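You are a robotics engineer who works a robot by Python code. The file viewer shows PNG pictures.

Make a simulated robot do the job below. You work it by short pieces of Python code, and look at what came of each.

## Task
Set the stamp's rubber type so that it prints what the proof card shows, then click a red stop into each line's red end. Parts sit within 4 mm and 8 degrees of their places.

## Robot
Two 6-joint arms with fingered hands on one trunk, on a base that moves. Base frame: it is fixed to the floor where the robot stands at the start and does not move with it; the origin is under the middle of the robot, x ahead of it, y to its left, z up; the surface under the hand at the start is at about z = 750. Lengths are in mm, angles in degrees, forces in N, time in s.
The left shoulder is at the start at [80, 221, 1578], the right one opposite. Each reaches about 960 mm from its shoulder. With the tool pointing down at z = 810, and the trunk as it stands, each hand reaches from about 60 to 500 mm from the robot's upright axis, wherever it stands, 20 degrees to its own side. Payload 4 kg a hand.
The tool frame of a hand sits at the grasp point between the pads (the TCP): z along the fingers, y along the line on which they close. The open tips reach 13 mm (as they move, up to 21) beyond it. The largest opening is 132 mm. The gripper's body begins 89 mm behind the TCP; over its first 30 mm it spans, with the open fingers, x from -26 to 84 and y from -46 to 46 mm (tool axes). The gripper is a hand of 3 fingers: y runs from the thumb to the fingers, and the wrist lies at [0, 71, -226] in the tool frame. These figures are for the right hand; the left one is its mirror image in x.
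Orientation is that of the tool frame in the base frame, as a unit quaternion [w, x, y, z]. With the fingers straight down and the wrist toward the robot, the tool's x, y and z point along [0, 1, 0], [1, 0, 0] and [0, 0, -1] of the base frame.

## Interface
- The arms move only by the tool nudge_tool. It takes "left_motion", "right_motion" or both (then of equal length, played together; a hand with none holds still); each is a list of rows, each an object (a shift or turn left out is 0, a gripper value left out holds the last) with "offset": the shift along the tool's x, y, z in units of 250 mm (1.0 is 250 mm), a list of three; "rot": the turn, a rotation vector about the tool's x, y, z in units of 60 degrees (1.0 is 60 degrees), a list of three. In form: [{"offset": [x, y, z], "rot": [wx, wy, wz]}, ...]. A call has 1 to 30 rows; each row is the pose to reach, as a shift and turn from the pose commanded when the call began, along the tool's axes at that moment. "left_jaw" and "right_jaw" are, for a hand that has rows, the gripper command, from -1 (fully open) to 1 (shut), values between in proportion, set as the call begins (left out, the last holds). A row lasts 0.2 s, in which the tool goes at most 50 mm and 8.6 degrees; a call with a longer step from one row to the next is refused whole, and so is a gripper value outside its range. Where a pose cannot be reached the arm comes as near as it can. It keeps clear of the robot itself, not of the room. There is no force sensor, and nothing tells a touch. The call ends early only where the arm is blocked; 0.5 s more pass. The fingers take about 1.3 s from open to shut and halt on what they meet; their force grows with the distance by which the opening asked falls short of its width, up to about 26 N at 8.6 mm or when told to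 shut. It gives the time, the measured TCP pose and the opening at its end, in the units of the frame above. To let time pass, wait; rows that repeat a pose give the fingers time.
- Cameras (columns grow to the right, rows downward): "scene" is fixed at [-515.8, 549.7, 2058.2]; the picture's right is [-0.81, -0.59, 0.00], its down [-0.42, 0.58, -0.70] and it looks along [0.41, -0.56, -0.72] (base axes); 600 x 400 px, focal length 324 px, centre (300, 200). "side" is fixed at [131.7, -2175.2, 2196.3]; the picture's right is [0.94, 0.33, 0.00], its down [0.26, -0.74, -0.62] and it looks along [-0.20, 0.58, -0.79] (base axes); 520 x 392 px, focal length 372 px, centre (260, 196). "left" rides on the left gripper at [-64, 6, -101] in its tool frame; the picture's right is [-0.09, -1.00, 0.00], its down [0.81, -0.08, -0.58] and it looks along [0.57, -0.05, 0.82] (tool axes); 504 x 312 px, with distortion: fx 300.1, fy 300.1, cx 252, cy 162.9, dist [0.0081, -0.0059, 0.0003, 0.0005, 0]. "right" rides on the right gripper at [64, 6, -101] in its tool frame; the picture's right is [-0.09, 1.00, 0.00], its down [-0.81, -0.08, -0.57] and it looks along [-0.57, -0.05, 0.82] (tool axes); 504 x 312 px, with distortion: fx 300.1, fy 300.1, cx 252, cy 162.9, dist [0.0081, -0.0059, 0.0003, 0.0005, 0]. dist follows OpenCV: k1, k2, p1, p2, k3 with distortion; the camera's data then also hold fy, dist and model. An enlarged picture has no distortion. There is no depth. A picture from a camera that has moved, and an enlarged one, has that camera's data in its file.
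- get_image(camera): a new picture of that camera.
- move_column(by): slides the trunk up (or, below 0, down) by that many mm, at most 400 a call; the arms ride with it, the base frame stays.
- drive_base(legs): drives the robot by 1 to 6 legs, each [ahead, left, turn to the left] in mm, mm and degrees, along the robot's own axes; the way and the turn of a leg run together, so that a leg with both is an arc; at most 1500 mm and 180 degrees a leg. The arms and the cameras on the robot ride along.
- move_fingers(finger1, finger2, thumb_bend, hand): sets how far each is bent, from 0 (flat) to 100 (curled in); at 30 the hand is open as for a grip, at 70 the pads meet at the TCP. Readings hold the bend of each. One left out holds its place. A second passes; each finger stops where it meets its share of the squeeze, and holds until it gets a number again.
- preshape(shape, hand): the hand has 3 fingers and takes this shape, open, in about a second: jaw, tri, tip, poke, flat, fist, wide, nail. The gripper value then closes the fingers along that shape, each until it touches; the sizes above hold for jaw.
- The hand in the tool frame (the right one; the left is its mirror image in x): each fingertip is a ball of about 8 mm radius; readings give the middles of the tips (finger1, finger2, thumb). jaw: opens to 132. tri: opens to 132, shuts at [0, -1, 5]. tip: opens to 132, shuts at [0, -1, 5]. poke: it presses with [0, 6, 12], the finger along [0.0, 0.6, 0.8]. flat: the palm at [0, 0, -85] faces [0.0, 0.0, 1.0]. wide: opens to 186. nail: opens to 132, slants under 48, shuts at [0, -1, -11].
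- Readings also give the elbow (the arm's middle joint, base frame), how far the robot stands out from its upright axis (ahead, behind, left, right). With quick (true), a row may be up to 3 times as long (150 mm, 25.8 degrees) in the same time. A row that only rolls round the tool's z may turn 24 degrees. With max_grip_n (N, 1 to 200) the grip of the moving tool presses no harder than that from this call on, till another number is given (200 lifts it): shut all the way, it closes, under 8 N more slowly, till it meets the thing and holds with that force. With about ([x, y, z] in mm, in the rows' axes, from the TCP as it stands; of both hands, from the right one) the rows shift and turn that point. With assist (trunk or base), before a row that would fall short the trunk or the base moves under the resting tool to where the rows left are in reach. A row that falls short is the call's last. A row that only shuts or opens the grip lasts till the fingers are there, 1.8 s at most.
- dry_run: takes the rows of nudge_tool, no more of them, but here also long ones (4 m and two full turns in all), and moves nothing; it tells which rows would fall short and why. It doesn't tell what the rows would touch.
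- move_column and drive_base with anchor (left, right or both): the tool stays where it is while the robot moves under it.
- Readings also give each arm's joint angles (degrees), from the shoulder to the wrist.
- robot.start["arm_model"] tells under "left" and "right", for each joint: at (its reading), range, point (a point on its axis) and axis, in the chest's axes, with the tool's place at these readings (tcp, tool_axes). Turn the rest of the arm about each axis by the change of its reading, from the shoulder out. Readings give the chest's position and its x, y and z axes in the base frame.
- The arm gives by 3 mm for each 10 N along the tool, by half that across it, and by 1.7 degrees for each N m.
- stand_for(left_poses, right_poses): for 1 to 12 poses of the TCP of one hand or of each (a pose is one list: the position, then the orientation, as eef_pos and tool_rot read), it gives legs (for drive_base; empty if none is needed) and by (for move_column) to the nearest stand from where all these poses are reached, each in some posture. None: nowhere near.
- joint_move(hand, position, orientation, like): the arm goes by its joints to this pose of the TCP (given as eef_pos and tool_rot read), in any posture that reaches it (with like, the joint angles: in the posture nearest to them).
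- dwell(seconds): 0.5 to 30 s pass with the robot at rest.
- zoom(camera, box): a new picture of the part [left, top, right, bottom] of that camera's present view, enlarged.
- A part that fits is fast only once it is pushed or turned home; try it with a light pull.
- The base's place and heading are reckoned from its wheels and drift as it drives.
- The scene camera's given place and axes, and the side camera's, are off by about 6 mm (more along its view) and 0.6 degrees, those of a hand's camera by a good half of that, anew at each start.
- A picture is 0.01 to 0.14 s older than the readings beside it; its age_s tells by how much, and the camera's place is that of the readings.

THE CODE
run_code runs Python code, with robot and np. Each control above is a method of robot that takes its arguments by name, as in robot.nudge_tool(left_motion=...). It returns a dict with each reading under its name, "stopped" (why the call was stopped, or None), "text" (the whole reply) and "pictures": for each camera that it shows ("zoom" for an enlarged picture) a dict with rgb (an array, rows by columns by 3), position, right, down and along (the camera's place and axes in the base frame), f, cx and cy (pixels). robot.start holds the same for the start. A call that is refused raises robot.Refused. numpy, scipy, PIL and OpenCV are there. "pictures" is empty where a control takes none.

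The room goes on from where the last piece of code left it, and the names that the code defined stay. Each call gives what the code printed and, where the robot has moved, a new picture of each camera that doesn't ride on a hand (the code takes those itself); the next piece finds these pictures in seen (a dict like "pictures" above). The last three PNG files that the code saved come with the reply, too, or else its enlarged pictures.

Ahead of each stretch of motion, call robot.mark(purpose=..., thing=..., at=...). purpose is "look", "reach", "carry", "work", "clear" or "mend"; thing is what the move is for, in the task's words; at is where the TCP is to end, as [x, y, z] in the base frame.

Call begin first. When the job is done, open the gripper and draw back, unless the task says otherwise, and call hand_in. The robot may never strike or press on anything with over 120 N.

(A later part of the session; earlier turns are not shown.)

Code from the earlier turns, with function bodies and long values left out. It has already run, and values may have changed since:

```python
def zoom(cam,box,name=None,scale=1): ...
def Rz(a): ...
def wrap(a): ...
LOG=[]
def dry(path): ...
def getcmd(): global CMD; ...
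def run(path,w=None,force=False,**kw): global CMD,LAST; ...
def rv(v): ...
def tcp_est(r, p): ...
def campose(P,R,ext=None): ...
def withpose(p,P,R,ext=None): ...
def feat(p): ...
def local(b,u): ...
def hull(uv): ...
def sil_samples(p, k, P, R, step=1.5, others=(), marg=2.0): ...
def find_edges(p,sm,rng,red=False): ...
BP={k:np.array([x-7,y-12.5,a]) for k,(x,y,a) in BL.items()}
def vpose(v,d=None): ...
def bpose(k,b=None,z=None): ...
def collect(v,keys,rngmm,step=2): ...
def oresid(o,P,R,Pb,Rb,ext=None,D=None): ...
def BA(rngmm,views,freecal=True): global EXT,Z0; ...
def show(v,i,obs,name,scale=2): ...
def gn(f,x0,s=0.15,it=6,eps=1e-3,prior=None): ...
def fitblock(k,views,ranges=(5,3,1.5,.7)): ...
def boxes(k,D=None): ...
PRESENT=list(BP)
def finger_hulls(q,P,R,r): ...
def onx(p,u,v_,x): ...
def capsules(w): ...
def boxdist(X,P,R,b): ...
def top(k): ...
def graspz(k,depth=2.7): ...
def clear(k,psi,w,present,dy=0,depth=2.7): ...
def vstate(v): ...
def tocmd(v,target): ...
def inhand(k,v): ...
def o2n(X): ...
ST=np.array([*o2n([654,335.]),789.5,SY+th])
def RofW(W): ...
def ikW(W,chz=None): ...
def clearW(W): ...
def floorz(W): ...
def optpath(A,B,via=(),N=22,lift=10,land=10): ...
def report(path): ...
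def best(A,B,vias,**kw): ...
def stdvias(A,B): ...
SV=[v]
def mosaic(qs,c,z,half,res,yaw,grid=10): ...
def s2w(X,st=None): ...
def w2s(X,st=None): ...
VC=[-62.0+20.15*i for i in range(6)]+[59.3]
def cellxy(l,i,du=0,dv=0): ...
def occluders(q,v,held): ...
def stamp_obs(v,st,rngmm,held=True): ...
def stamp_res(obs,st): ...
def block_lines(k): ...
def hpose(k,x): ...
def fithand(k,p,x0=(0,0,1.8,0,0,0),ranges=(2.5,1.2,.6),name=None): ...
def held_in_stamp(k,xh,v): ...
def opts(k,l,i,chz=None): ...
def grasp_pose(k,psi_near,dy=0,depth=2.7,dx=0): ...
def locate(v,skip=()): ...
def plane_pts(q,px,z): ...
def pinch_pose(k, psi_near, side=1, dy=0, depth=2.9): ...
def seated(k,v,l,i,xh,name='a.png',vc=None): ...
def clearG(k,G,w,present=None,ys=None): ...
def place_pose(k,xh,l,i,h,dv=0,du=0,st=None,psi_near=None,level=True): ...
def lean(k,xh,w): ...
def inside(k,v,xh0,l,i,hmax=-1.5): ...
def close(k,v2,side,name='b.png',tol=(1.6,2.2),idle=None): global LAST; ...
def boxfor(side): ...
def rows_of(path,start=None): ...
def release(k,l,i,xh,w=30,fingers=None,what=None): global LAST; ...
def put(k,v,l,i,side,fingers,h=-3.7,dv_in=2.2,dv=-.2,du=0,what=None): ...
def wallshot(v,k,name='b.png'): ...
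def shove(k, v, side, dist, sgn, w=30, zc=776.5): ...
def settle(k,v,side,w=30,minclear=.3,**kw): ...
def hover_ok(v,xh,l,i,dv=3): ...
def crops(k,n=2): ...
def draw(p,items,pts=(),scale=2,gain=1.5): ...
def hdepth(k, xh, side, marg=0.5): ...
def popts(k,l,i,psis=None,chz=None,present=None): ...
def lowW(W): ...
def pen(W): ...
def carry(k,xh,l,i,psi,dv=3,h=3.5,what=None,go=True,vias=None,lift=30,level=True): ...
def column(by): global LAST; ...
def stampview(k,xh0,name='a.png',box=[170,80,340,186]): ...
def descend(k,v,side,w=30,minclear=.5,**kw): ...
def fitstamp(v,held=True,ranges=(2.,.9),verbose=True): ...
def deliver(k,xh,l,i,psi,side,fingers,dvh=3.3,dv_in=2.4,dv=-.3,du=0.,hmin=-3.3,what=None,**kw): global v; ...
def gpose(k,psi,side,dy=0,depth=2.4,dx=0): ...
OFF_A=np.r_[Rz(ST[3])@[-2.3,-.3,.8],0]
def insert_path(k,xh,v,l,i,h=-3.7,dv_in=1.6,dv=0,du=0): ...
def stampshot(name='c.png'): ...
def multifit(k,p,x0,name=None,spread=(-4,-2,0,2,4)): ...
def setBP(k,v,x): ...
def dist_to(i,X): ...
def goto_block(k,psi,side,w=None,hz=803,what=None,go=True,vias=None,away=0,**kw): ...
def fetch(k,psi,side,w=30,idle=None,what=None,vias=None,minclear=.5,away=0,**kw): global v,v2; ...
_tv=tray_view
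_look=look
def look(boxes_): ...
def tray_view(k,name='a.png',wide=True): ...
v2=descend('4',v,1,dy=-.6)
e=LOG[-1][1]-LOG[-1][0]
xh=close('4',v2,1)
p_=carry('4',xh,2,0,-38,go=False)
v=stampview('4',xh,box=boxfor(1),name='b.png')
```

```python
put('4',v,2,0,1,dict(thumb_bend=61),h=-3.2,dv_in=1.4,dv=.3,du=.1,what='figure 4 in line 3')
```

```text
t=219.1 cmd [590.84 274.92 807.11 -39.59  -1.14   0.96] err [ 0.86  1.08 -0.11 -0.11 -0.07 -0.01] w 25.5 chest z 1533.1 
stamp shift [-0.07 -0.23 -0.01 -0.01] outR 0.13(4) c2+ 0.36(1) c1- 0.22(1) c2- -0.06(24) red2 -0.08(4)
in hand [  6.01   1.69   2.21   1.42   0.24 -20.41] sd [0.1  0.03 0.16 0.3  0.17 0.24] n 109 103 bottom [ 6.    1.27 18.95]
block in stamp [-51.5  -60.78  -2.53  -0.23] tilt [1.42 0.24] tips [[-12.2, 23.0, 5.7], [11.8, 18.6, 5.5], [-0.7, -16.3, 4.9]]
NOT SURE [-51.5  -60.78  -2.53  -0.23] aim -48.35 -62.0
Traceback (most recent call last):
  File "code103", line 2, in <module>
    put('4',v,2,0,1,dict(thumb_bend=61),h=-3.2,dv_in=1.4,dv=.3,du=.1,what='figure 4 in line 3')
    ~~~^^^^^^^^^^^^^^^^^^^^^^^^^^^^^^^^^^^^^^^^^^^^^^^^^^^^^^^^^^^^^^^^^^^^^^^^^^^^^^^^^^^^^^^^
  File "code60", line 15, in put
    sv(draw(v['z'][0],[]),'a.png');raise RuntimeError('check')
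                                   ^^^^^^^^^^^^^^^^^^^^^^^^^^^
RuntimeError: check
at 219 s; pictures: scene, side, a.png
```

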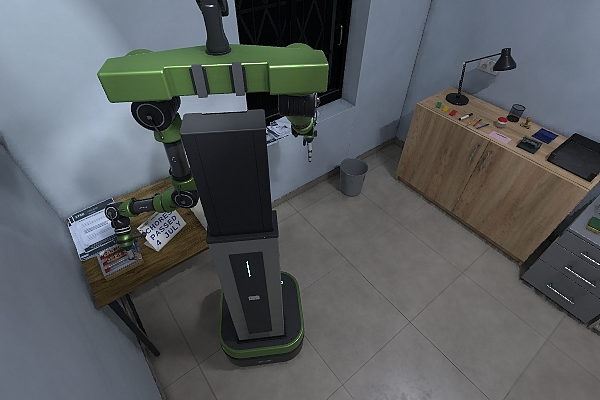

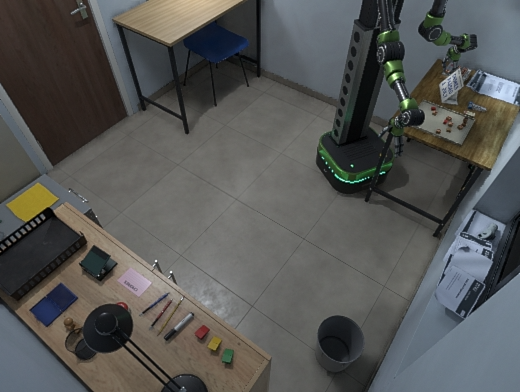

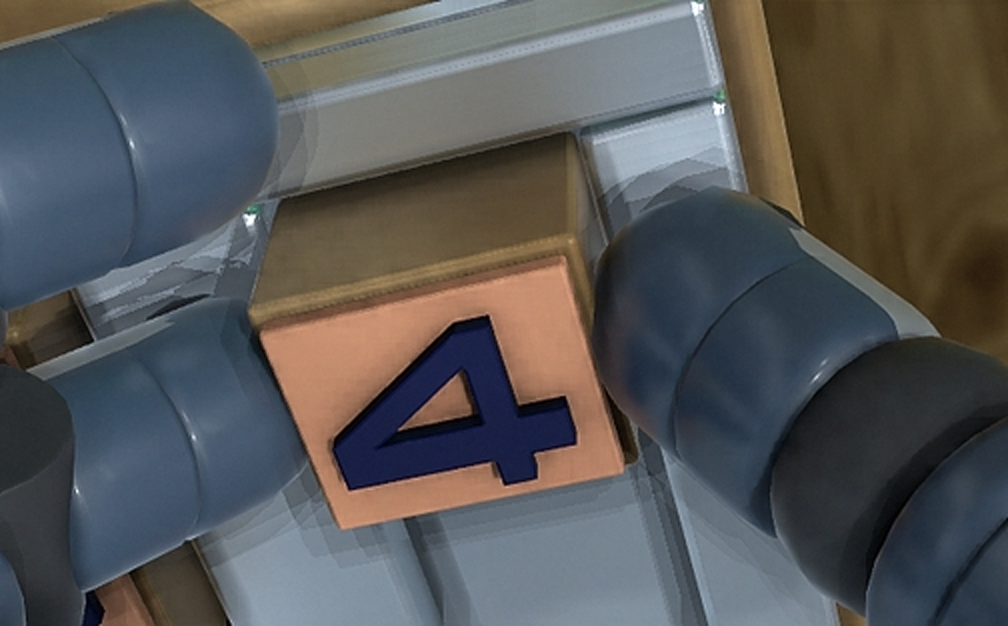

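```python
vv=SV[-1]
fitstamp(vv,True,ranges=(4,2.5,1.4,.9));print(held_in_stamp('4',vv['xh'],vv))
```

```text
stamp shift [-2.7  -0.21 -0.03 -0.01] out- -0.00(26) outR 0.13(4) c2+ -0.02(14) c2- -0.05(26) c0- -0.10(3) c1- 0.00(4) red2 -0.07(4)
[-48.87 -60.8   -2.51  -0.23]
at 219 s; pictures: none, as the robot has not moved
```

```python
_fs=fitstamp
def fitstamp(v,held=True,ranges=(2.,.9),verbose=True):
    if abs(wrap(v['cmd'][3]+19))<45: ranges=(4,2.6,1.5,.9)
    return _fs(v,held,ranges,verbose)
vv['b']=held_in_stamp('4',vv['xh'],vv)
release('4',2,0,vv['xh'],fingers=dict(thumb_bend=61),what='figure 4 in line 3')
popts('_',2,1);popts('J',2,2)
```

```text
[[-12.2, 23.0, 5.7], [11.2, 19.5, 6.9], [0.0, -24.2, 5.5]] [61.0, 63.0, 61.0]
in hand [  6.71   0.12   5.74  -6.33  -0.09 -20.63] sd [0.1  0.03 0.16 0.39 0.24 0.34] n 110 94 bottom [ 7.01  1.93 22.38]
seated 4 [-47.78 -59.69  -6.15   0.02] tilt [-6.33 -0.09] | on the floor: [-47.54 -58.95  -7.29   0.02] aim -48.35 -62.0
_  1 pick  -21 q6 -87/-100 q7 22 slack 0 (25.2, 'L') | place  -38 q1 83 q6 -90/-94 card 41 wall 171
_  0 pick   -2 q6 -89/-97 q7 37 slack 12 (20.7, '7') | place  -19 q1 85 q6 -99/-103 card 34 wall 142
_ -1 pick   16 q6 -86/-92 q7 51 slack 27 (6.6, '7') | place   -0 q1 88 q6 -105/-110 card 27 wall 113
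_  1 pick  159 q6 -41/-46 q7 -120 slack 78 (15.8, '7') | place  142 q1 107 q6 -82/-85 card 58 wall 107
_  0 pick  178 q6 -54/-58 q7 -98 slack 66 (11.4, 'L') | place  161 q1 106 q6 -70/-73 card 56 wall 128
_ -1 pick -164 q6 -66/-70 q7 -82 slack 50 (10.8, 'L') | place  180 q1 104 q6 -56/-60 card 50 wall 138
J  1 pick  125 q6 -32/-37 q7 151 slack 125 (17.9, '7') | place  -38 q1 85 q6 -89/-93 card 60 wall 150
J  0 pick  144 q6 -30/-35 q7 -164 slack 126 (21.3, '7') | place  -19 q1 86 q6 -98/-102 card 43 wall 122
J -1 pick  162 q6 -40/-44 q7 -127 slack 121 (9.5, 'r1') | place   -0 q1 89 q6 -104/-109 card 40 wall 93
J  1 pick  -55 q6 -106/-112 q7 -9 slack 51 (-2.0, 'r1') | place  142 q1 107 q6 -82/-86 card 76 wall 87
J  0 pick  -36 q6 -107/-113 q7 5 slack 51 (10.0, '7') | place  161 q1 107 q6 -71/-74 card 74 wall 108
J -1 pick  -18 q6 -105/-111 q7 19 slack 55 (24.0, '7') | place  180 q1 105 q6 -57/-61 card 68 wall 118
at 220 s; pictures: scene, side, a.png
```

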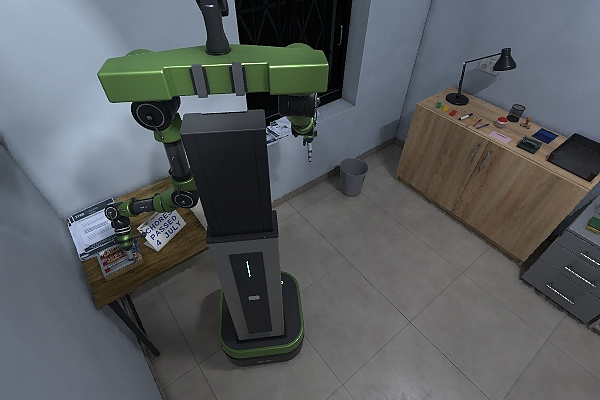

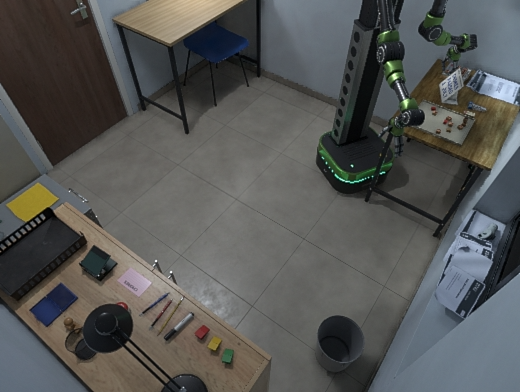

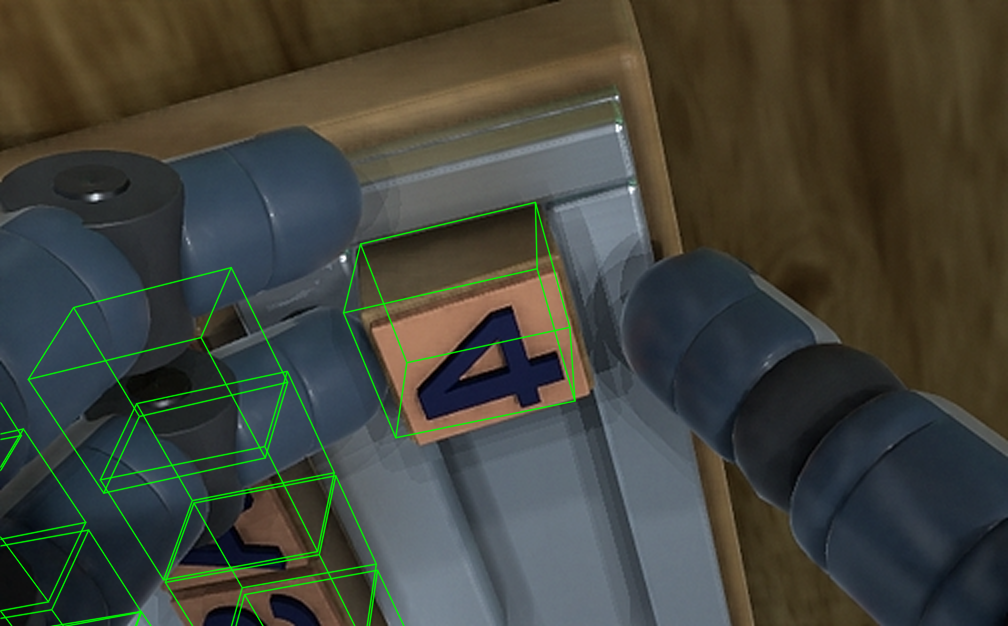

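```python
for ps in (16,-164):
    print(clearG('_',gpose('_',ps,-1),30))
    p_=goto_block('_',ps,-1,away=1.2,what='blank block in the tray',go=False)
    G=gpose('_',ps,-1);print(G,ikW(np.array([G])))
    d=robot.dry_run(left_motion=rows_of(np.r_[p_[2::2],G[None]][:30]));print(d['text'][:400])
print([ (np.round(c[:4]).tolist(),round(float(ikW(c[None])[0,6])),np.round((m-c)[:3],1).tolist()) for c,m,r in LOG if c[2]<780][-30:])
```

```text
[(26.1, 'Y', 3.7), (6.6, '7', 7.3), (18.2, 'L', 4.4)]
costs [np.float64(3.7), np.float64(6.9)]
n=20 q1 4..82 q5 37 q6 -111.3..-89 q7 74 slack 48 step 15 card 24 wall 193 zmax 848 tilt 16 low -0
[ 618.71 -276.42  774.9    16.32    0.      0.  ] [[  4.21  18.94  43.58  34.4  -85.65  51.37  26.95]]
every row is in reach
left fingertips at the last pose, as now bent (base frame): [[644.0, -282.0, 769.0], [634.0, -260.0, 768.0], [596.0, -283.0, 770.0]]
[(16.3, 'L', 3.7), (10.8, 'L', 7.3), (28.6, 'Y', 4.4)]
costs [np.float64(4.2), np.float64(4.4)]
n=21 q1 -14..82 q5 42 q6 -108.2..-70 q7 88 slack 72 step 9 card 24 wall 193 zmax 937 tilt 3 low 41
[ 621.37 -288.35  774.9  -163.68    0.      0.  ] [[-14.4   11.12  55.02 -43.96 -65.69 -81.55  49.82]]
every row is in reach
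left fingertips at the last pose, as now bent (base frame): [[596.0, -284.0, 769.0], [606.0, -306.0, 768.0], [644.0, -282.0, 770.0]]
[([647.0, -334.0, 776.0, 68.0], 29, [-0.1, 1.1, 0.1]), ([647.0, -334.0, 776.0, 68.0], 29, [-0.4, 1.2, -0.1]), ([676.0, -331.0, 777.0, 117.0], 42, [-0.5, -0.6, -0.2]), ([535.0, -279.0, 777.0, 20.0], 64, [-1.6, -0.7, -0.2]), ([489.0, -229.0, 777.0, -9.0], 85, [-1.6, 0.2, 0.8]), ([672.0, -147.0, 776.0, 72.0], 84, [-0.8, 0.5, -0.2]), ([464.0, -158.0, 773.0, -11.0], 118, [-1.0, -2.4, -0.1]), ([549.0, -216.0, 776.0, 61.0], 111, [2.0, -0.5, -0.2]), ([476.0, -289.0, 777.0, 67.0], 106, [-1.1, -1.6, 0.9]), ([613.0, -143.0, 776.0, 57.0], 104, [0.4, -0.4, 0.3]), ([609.0, -327.0, 776.0, 16.0], 8, [-0.5, -1.5, 0.8]), ([423.0, -277.0, 775.0, 44.0], 109, [-0.4, -2.1, 4.9]), ([426.0, -267.0, 778.0, 48.0], 118, [1.1, 0.7, -0.2]), ([579.0, -111.0, 777.0, 99.0], 147, [-0.3, 0.2, -0.2]), ([490.0, -85.0, 777.0, 20.0], 147, [-0.8, -1.0, -0.2])]
at 220 s; pictures: scene, side
```

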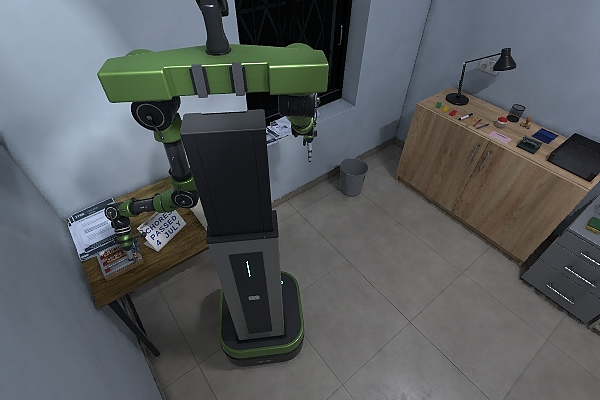

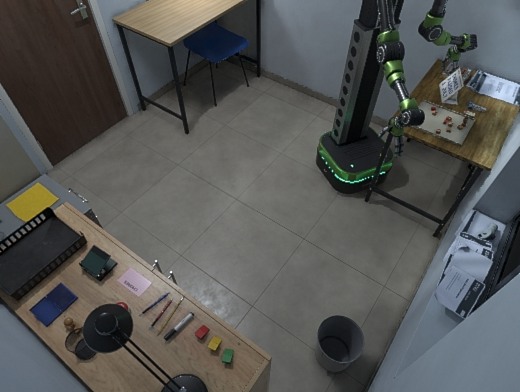

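```python
goto_block('_',16,-1,away=1.2,what='blank block in the tray')
v=tray_view('_');print(v['ok'],v['n'],BP['_'])
stampshot()
```

```text
costs [np.float64(3.7), np.float64(6.9)]
n=20 q1 4..82 q5 37 q6 -111.3..-89 q7 74 slack 48 step 15 card 24 wall 193 zmax 848 tilt 16 low -0
t=224.6 cmd [ 618.71 -276.42  803.     16.32    0.      0.  ] err [ 0.39 -0.08 -0.2  -0.06 -0.05  0.32] w 33.8 chest z 1532.1 
_ 79 [-0.6 -0.7 -0.3]; L 47 [-0.2 -0.4 -0.8]; J 44 [-1.1 -1.5 -0.8]; r1 32 [-0.8  0.4 -1.5]; F 36 [ 0.  -1.1 -0.9]; located [-0.02 -0.    0.    0.05 -0.04  0.14] sd [0.06 0.04 0.09] n 212 196 ['7', 'F', 'J', 'L', '_', 'r1']
_ edges 79 moved [-0.56 -0.65 -0.3 ] at [ 619.49 -283.04   -2.69]
True 79 [ 619.49 -283.04   -2.69]
at 225 s; pictures: scene, side, a.png, c.png
```

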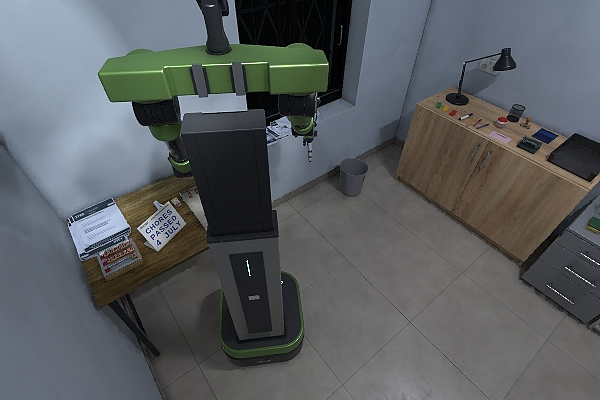

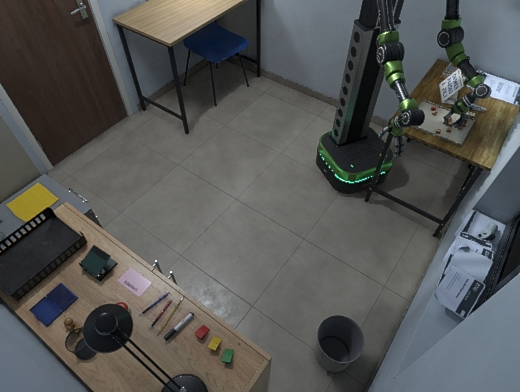

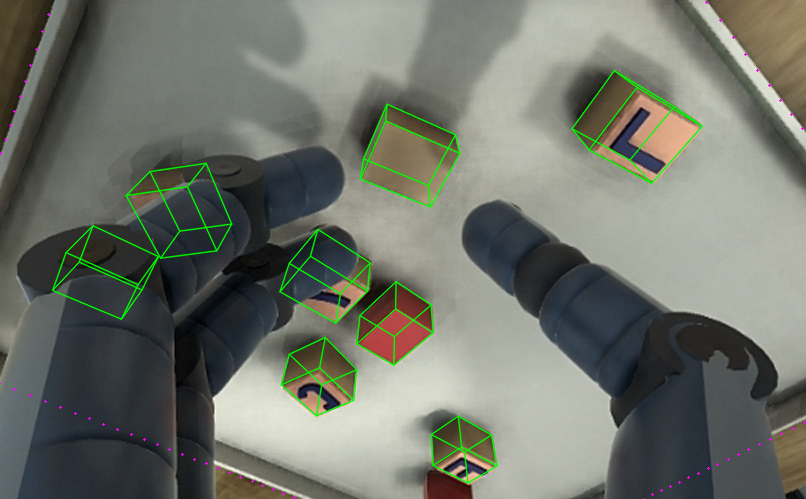

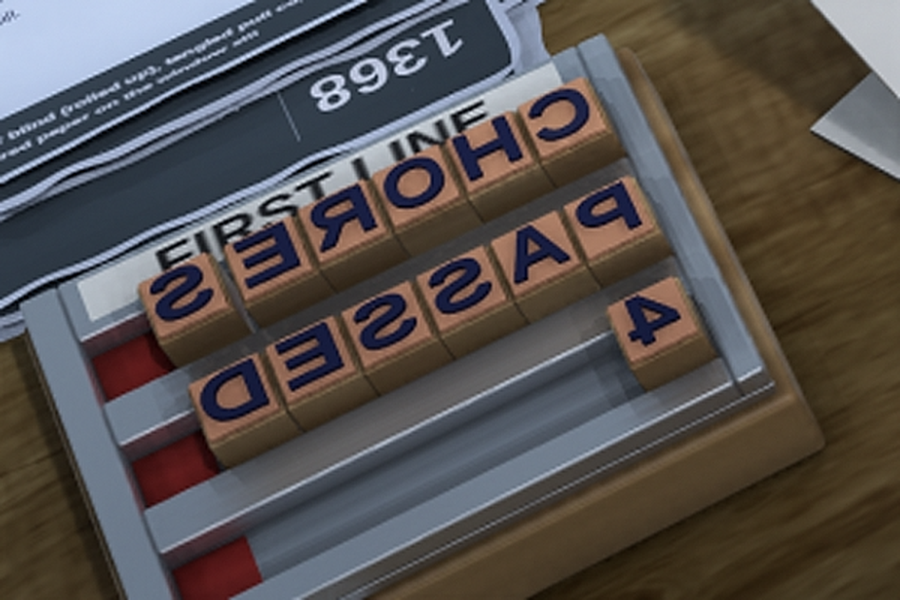

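```python
v2=descend('_',v,-1,w=30,minclear=0)
e=LOG[-1][1]-LOG[-1][0];assert e[2]<2.4,e
xh=close('_',v2,-1);print(xh)
```

```text
clearance [(27.0, 'Y', 3.7), (7.3, '7', 7.3), (18.0, 'L', 4.4)]
t=226.4 cmd [ 616.88 -276.18  775.09   16.15    0.      0.  ] err [ 1.52  0.08 -1.19 -0.05 -0.11  0.23] w 30.0 chest z 1532.1 
in hand [-6.56  0.55  2.12  0.25 -0.9  18.81] sd [0.07 0.02 0.14 0.35 0.17 0.18] n 119 115 bottom [-6.78  0.45 16.84]
before closing [-6.5   0.54  2.23  0.25 -0.9  18.81] want [-6.1 -0.4  2.4]
[[-12.0, 18.0, 6.4], [11.8, 22.7, 5.2], [0.7, -17.5, 5.9]] [64.0, 61.0, 66.0]
in hand [-6.28  0.64  2.51 -0.11 -0.77 20.5 ] sd [0.07 0.03 0.14 0.33 0.18 0.18] n 107 99 bottom [-6.48  0.63 17.23]
[-6.37  0.65  2.34 -0.11 -0.77 20.5 ]
at 228 s; pictures: scene, side, b.png
```

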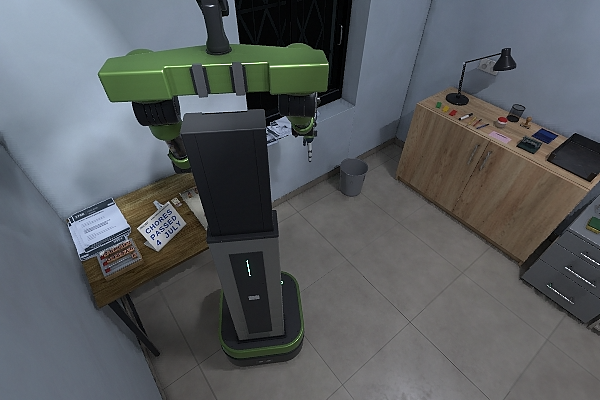

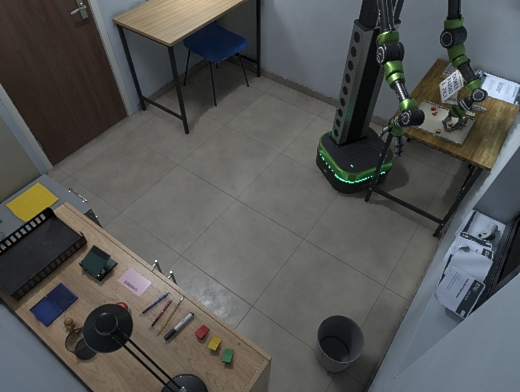

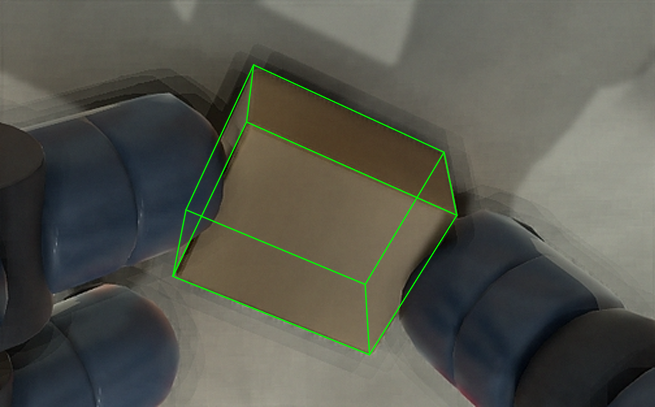

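```python
OFF=OFF_A+np.r_[Rz(ST[3])[:2,0]*-1.0,0,0]
r=carry('_',xh,2,1,0,dv=3.5,what='blank block to line 3')
v=stampview('_',xh,box=boxfor(-1),name='b.png');print('h',hdepth('_',v['xh'],-1),hover_ok(v,xh,2,1,3.5),v['st'])
```

```text
costs [np.float64(10.2), np.float64(10.7)]
n=19 q1 4..93 q5 34 q6 -113.0..-90 q7 57 slack 42 step 14 card 22 wall 108 zmax 845 tilt 9 low -2
t=232.5 cmd [602.95 306.75 811.97   1.42   0.    -0.  ] err [-0.25  0.35  0.03 -0.28  0.    0.  ] w 22.6 chest z 1531.7 
stamp shift [-0.62 -0.69  0.01  0.  ] outR -0.19(8) c2- -0.01(13) red2 0.05(4)
in hand [-5.9   0.97  3.39  0.32  0.4  20.45] sd [0.08 0.03 0.15 0.34 0.17 0.17] n 106 102 bottom [-5.78  0.91 18.11]
block in stamp [-51.14 -37.67   4.45  -0.2 ] tilt [0.32 0.4 ] tips [[-12.0, 18.0, 6.4], [11.8, 22.7, 5.2], [-0.8, -16.4, 5.1]]
HOVER OFF
h -2.5826848328098944 False [664.39 319.38 790.62 -19.08]
at 233 s; pictures: scene, side, b.png
```

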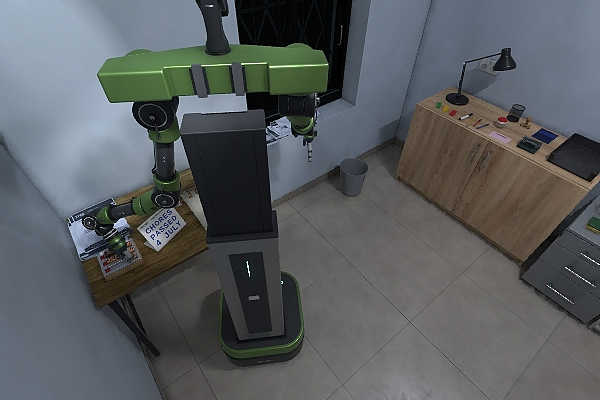

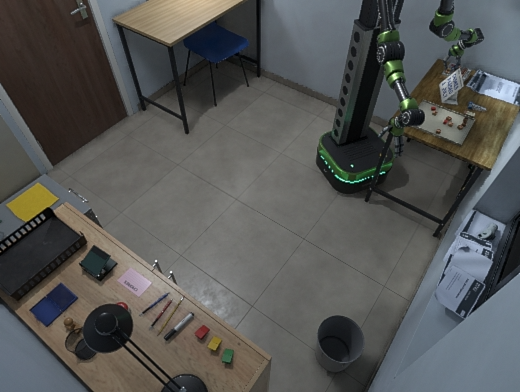

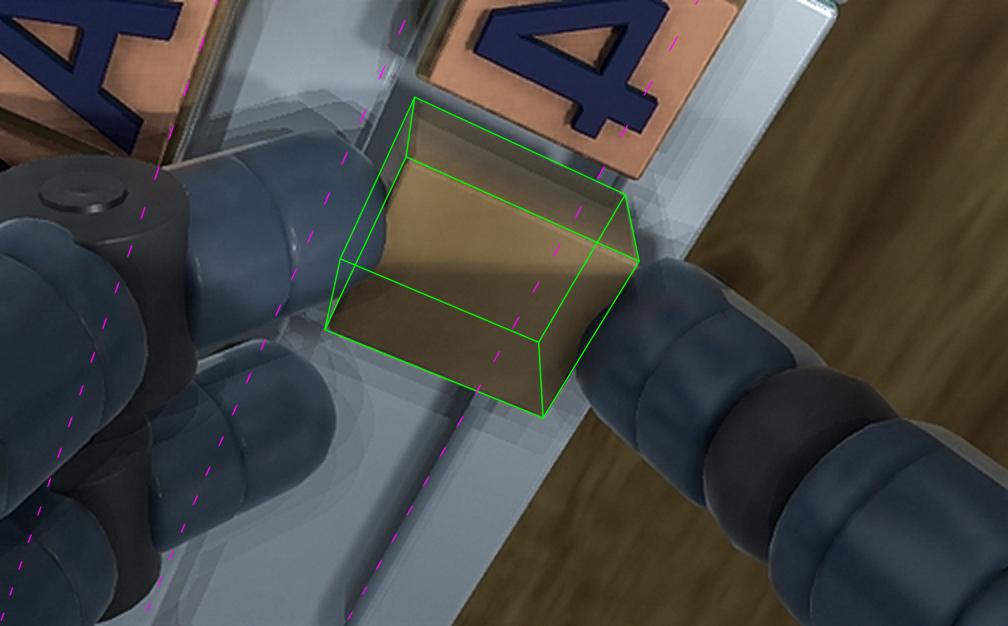

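```python
put('_',v,2,1,-1,dict(thumb_bend=61),h=-2.4,dv_in=2.9,dv=-.2,du=.2,what='blank block in line 3')
```

```text
t=234.0 cmd [604.31 301.62 805.13   1.62   0.     0.  ] err [-0.71 -0.42  0.17  0.01  0.24 -0.08] w 21.9 chest z 1531.7 
stamp shift [-0.19 -0.84 -0.01  0.  ] outR -0.03(17) c2- 0.01(14) red2 -0.07(4)
in hand [-6.65  0.39  2.23 -1.07  5.71 20.35] sd [0.12 0.03 0.26 0.52 0.2  0.24] n 65 58 bottom [-5.27  0.91 16.88]
block in stamp [-49.42 -41.62  -1.46   0.39] tilt [-1.07  5.71] tips [[-12.0, 18.0, 6.4], [11.8, 22.7, 5.2], [-0.8, -16.4, 5.1]]
NOT SURE [-49.42 -41.62  -1.46   0.39] aim -48.35 -41.85
Traceback (most recent call last):
  File "code110", line 2, in <module>
    put('_',v,2,1,-1,dict(thumb_bend=61),h=-2.4,dv_in=2.9,dv=-.2,du=.2,what='blank block in line 3')
    ~~~^^^^^^^^^^^^^^^^^^^^^^^^^^^^^^^^^^^^^^^^^^^^^^^^^^^^^^^^^^^^^^^^^^^^^^^^^^^^^^^^^^^^^^^^^^^^^
  File "code60", line 15, in put
    sv(draw(v['z'][0],[]),'a.png');raise RuntimeError('check')
                                   ^^^^^^^^^^^^^^^^^^^^^^^^^^^
RuntimeError: check
at 234 s; pictures: scene, side, a.png
```

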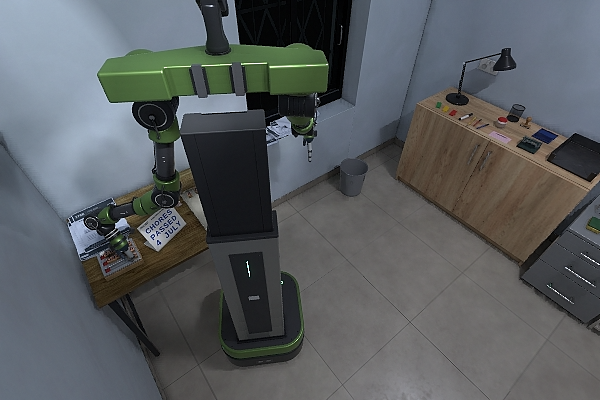

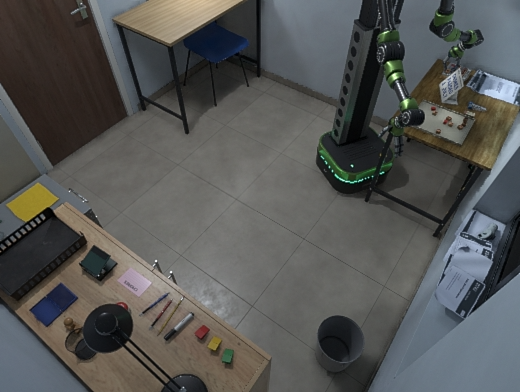

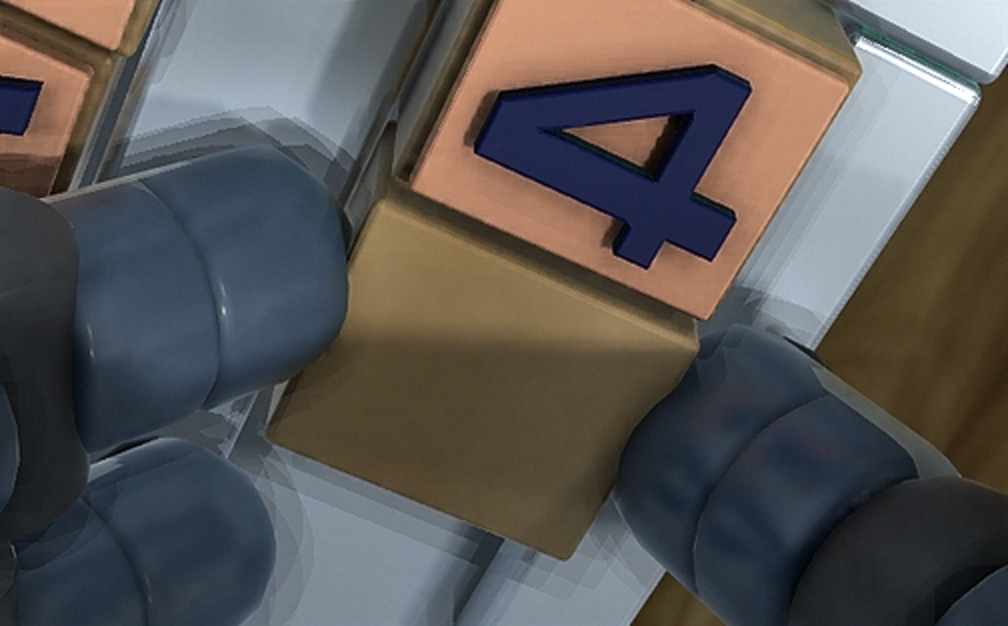

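```python
stampshot()
z=zoom('left',[200,120,340,207],'b.png')
```

```text
at 234 s; pictures: c.png, b.png
```

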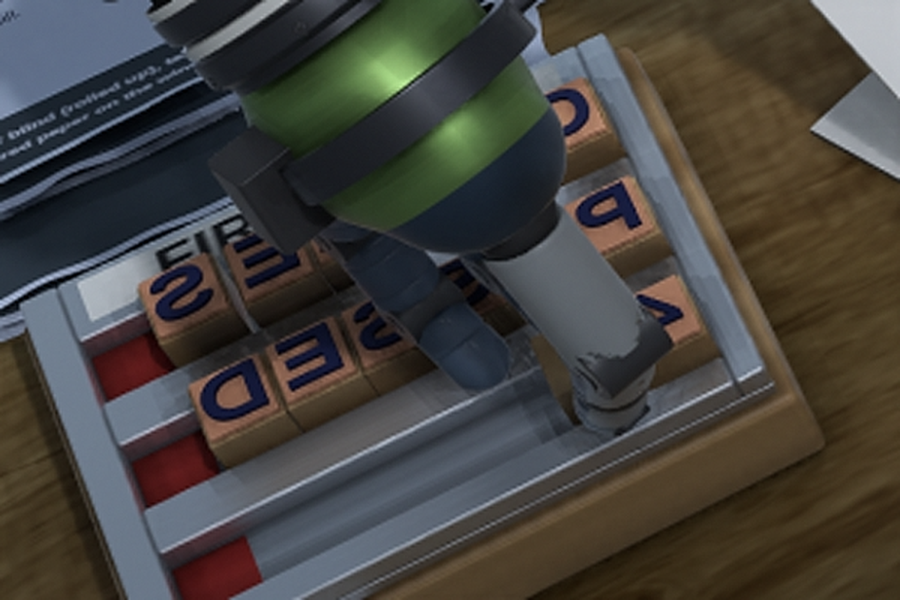

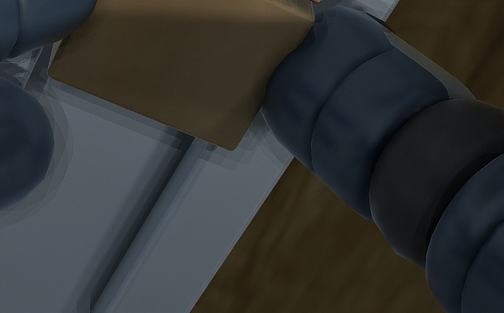

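```python
release('_',2,1,SV[-1]['xh'],fingers=dict(thumb_bend=61),what='blank block in line 3')
```

```text
[[-12.0, 18.0, 6.4], [11.8, 22.7, 5.2], [-0.2, -24.2, 4.9]] [64.0, 61.0, 62.0]
in hand [-4.37  0.98  7.77 -6.98  3.76 22.35] sd [0.1  0.11 0.19 1.08 0.27 0.5 ] n 60 57 bottom [-3.77  2.91 22.36]
seated _ [-47.73 -39.73  -7.39  -1.86] tilt [-6.98  3.76] | on the floor: [-47.71 -39.77  -7.3   -1.86] aim -48.35 -41.85
at 235 s; pictures: scene, side, a.png
```

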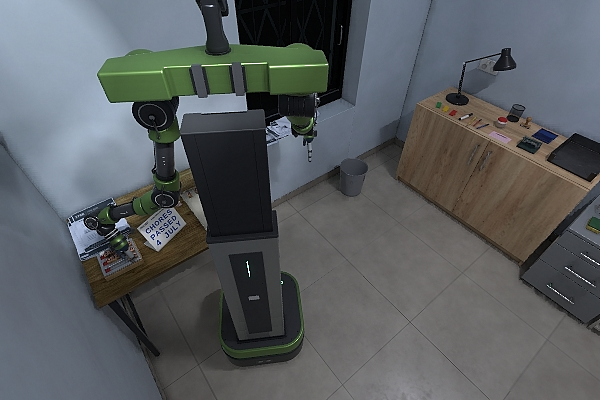

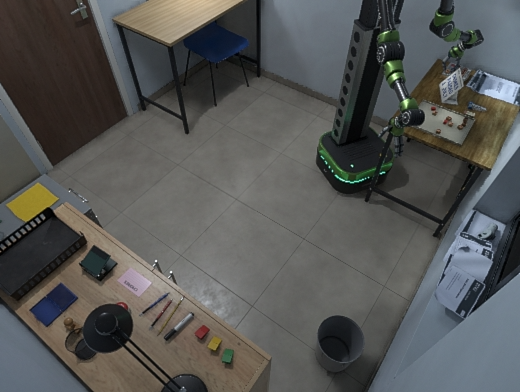

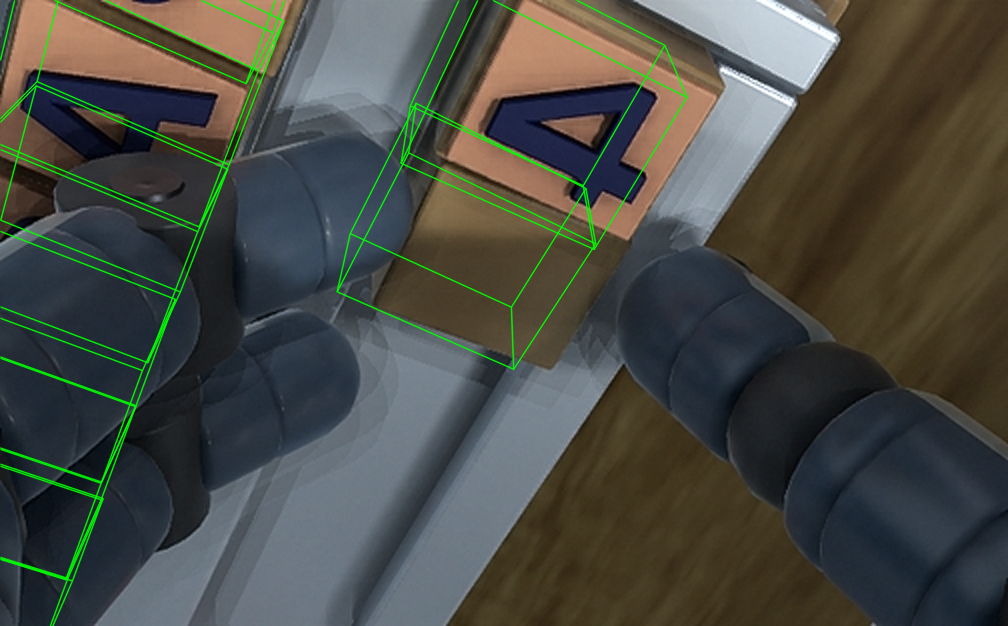

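```python
print(clearG('J',gpose('J',-198,-1),30))
p_=goto_block('J',-198,-1,away=1.0,go=False)
q=ikW(p_);print(np.round(q[:,5]))
goto_block('J',-198,-1,away=1.0)
v=tray_view('J');print(v['ok'],v['n'],BP['J'])
stampshot()
```

```text
[(28.9, 'F', 3.7), (8.1, 'r1', 7.3), (21.9, '7', 4.4)]
costs [np.float64(7.3), np.float64(7.4)]
n=31 q1 -2..88 q5 39 q6 -111.1..-43 q7 132 slack 86 step 9 card 20 wall 112 zmax 935 tilt 4 low 31
[ -37.  -38.  -39.  -46.  -53.  -58.  -63.  -67.  -70.  -73.  -75.  -77.  -79.  -81.  -83.  -85.  -87.  -89.  -92.  -94.  -97.  -99. -102. -106. -109. -113.
 -118. -123. -129. -132. -131.]
costs [np.float64(7.3), np.float64(7.4)]
n=31 q1 -2..88 q5 39 q6 -111.1..-43 q7 132 slack 86 step 9 card 20 wall 112 zmax 935 tilt 4 low 31
t=241.8 cmd [ 615.07 -182.11  815.68 -198.22   -0.     -0.01] err [-0.47 -0.59  0.42 -0.01 -0.12 -0.22] w 28.4 chest z 1533.0 
t=242.5 cmd [ 615.03 -182.55  803.   -198.46    0.      0.  ] err [ 0.57  0.25 -0.5   0.23 -0.12 -0.23] w 28.4 chest z 1533.0 
U 35 [ 0.5  1.2 -0.8]; L 39 [ 1.8  3.1 -0.3]; J 82 [1.5 2.7 0.8]; r1 45 [1.5 0.9 0.5]; F 38 [2.  2.3 1.5]; located [ 0.02 -0.02 -0.01 -0.02  0.01  0.09] sd [0.05 0.04 0.07] n 237 206 ['7', 'B', 'F', 'J', 'L', 'U', 'r1']
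J edges 82 moved [1.46 2.64 0.79] at [ 618.8  -174.25  143.63]
True 82 [ 618.8  -174.25  143.64]
at 243 s; pictures: scene, side, a.png, c.png
```

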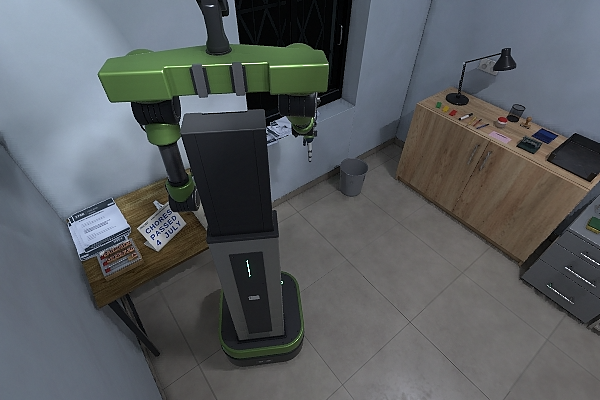

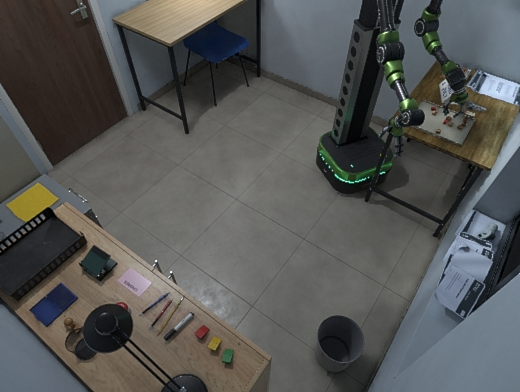

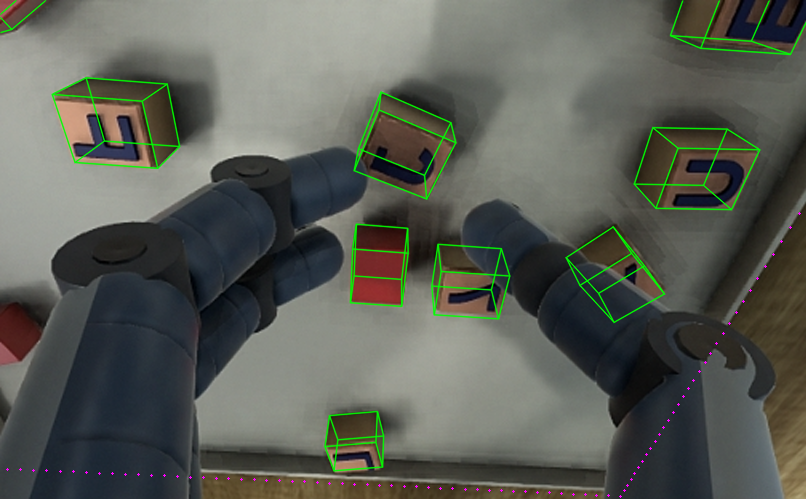

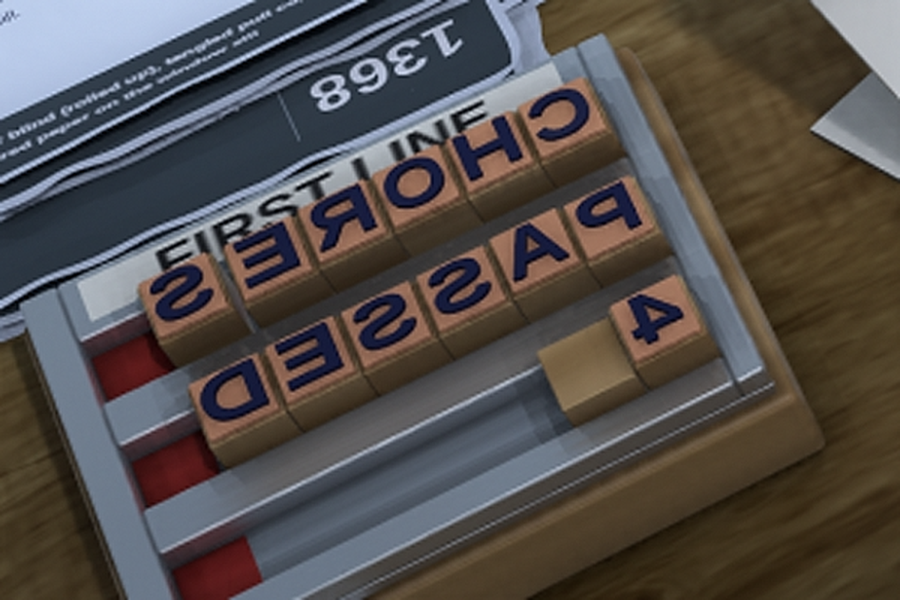

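```python
v2=descend('J',v,-1,w=30,minclear=0)
e=LOG[-1][1]-LOG[-1][0];assert e[2]<2.4,e
xh=close('J',v2,-1,name='a.png');print(xh)
assert np.abs(xh[3:5]).max()<4 and abs(xh[5]-19.5)<4
OFF=OFF_A+np.r_[Rz(ST[3])[:2,0]*1.3,0,0]
r=carry('J',xh,2,2,0,dv=3.8)
v=stampview('J',xh,box=boxfor(-1),name='b.png');print('h',hdepth('J',v['xh'],-1),hover_ok(v,xh,2,2,3.8),v['st'])
```

```text
clearance [(28.4, 'F', 3.7), (9.4, 'r1', 7.3), (25.2, '7', 4.4)]
t=243.9 cmd [ 615.9  -179.59  777.02 -197.88    0.      0.  ] err [ 1.2   1.19 -0.32 -0.36 -0.09 -0.07] w 29.5 chest z 1533.0 
in hand [-6.03 -0.46  1.95 -0.05 -0.05 18.55] sd [0.08 0.03 0.15 0.3  0.16 0.2 ] n 115 96 bottom [-6.05 -0.45 18.69]
before closing [-5.93 -0.47  2.13 -0.05 -0.05 18.55] want [-6.1 -0.4  2.4]
[[-11.9, 19.6, 6.6], [11.8, 22.7, 5.2], [-0.2, -16.8, 4.9]] [63.0, 61.0, 67.0]
in hand [-6.03  2.29  1.59  2.23  0.58 19.8 ] sd [0.08 0.03 0.15 0.33 0.16 0.23] n 114 101 bottom [-5.75  1.68 18.31]
[-5.84  2.28  1.91  2.23  0.58 19.8 ]
costs [np.float64(7.2), np.float64(7.5)]
n=30 q1 -1..91 q5 40 q6 -111.0..-42 q7 130 slack 83 step 8 card 23 wall 88 zmax 934 tilt 4 low 15
t=251.8 cmd [610.26 324.58 813.4    0.72  -1.88  -0.85] err [ 1.54 -0.08 -0.5  -0.06  0.18 -0.05] w 22.6 chest z 1532.9 
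stamp shift [-1.12 -0.28  0.03 -0.02] out- -0.10(42) c2+ 0.14(5) outL 0.00(9) c2- 0.04(10) red2 -0.99(1)
in hand [-5.22  2.11  2.83  3.01  0.59 19.52] sd [0.08 0.02 0.15 0.26 0.16 0.2 ] n 113 107 bottom [-4.9   1.27 19.55]
block in stamp [-47.36 -18.34   4.51   0.13] tilt [3.01 0.59] tips [[-12.0, 18.2, 7.6], [11.8, 22.7, 5.2], [-0.2, -16.8, 4.9]]
hover ok
h -4.06050250498229 True [664.05 319.94 790.63 -19.11]
at 252 s; pictures: scene, side, a.png, b.png
```

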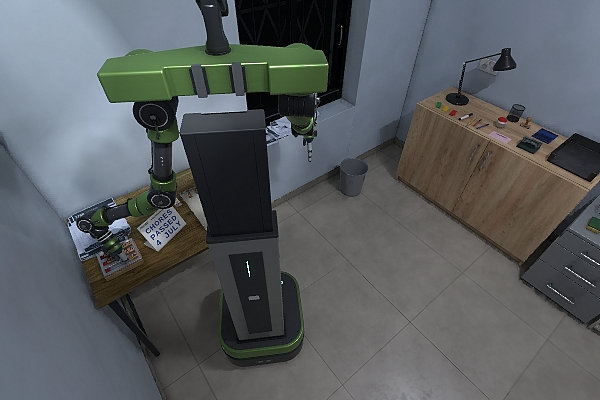

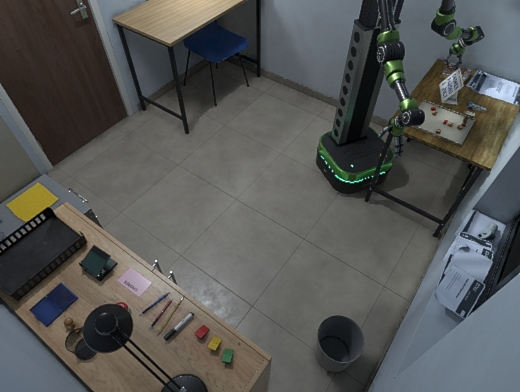

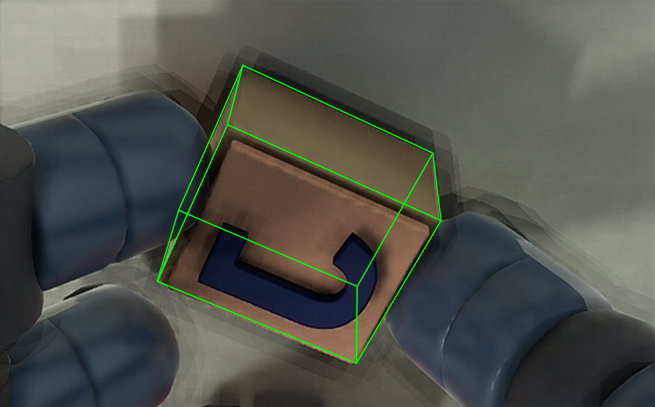

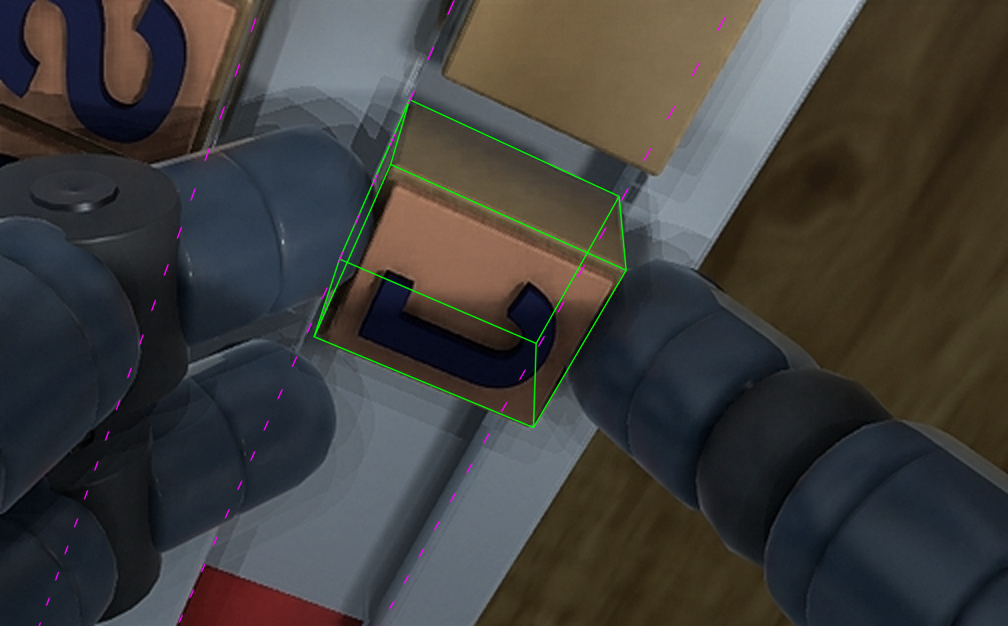

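```python
def backs(v,px,zrim,box=[135,60,375,209],W=1008):
    # a point of the last overlay picture, taken to the stamp frame at a height over the rim
    q=withpose(v['full'],*vpose(v));s=(box[2]-box[0])/W;out=[]
    for a in px:
        d=q['along']+q['right']*((box[0]+a[0]*s)-252)/300.1+q['down']*((box[1]+a[1]*s)-162.9)/300.1
        t=(v['st'][2]+zrim-q['position'][2])/d[2];out.append(w2s(q['position']+t*d,v['st']))
    return np.array(out)
e=backs(v,[(443,75),(657,176)],7.4);print(e)
edge=e[:,1].max();dvin=edge+9.7+1.4-VC[2];print(dvin)
assert 0.5<dvin<4.2
put('J',v,2,2,-1,dict(thumb_bend=61),h=-3.2,dv_in=max(dvin,2.2),dv=-.2,du=0)
```

```text
[[-37.38 -32.76   7.4 ]
 [-60.67 -32.62   7.4 ]]
0.1842452988794001
Traceback (most recent call last):
  File "code115", line 11, in <module>
    assert 0.5<dvin<4.2
           ^^^^^^^^^^^^
AssertionError
at 252 s; pictures: none, as the robot has not moved
```

```python
put('J',v,2,2,-1,dict(thumb_bend=61),h=-3.2,dv_in=1.5,dv=-.6,du=0)
```

```text
t=253.7 cmd [607.77 321.16 805.66   0.56  -2.57  -0.98] err [-0.87 -1.06 -0.36  0.03  0.14 -0.01] w 22.5 chest z 1532.9 
stamp shift [-1.72 -0.93 -0.   -0.01] out- -0.03(45) outL 0.10(7) c2- -0.02(9) red2 -0.70(4)
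in hand [-5.41  2.51  2.42  6.04  0.69 18.72] sd [0.1  0.02 0.17 0.34 0.38 0.26] n 85 80 bottom [-4.93  0.81 19.07]
block in stamp [-49.72 -22.14  -3.58   0.89] tilt [6.04 0.69] tips [[-12.1, 19.9, 7.2], [11.8, 22.7, 5.2], [-0.2, -16.8, 4.9]]
NOT SURE [-49.72 -22.14  -3.58   0.89] aim -48.35 -21.700000000000003
Traceback (most recent call last):
  File "code116", line 2, in <module>
    put('J',v,2,2,-1,dict(thumb_bend=61),h=-3.2,dv_in=1.5,dv=-.6,du=0)
    ~~~^^^^^^^^^^^^^^^^^^^^^^^^^^^^^^^^^^^^^^^^^^^^^^^^^^^^^^^^^^^^^^^
  File "code60", line 15, in put
    sv(draw(v['z'][0],[]),'a.png');raise RuntimeError('check')
                                   ^^^^^^^^^^^^^^^^^^^^^^^^^^^
RuntimeError: check
at 254 s; pictures: scene, side, a.png
```

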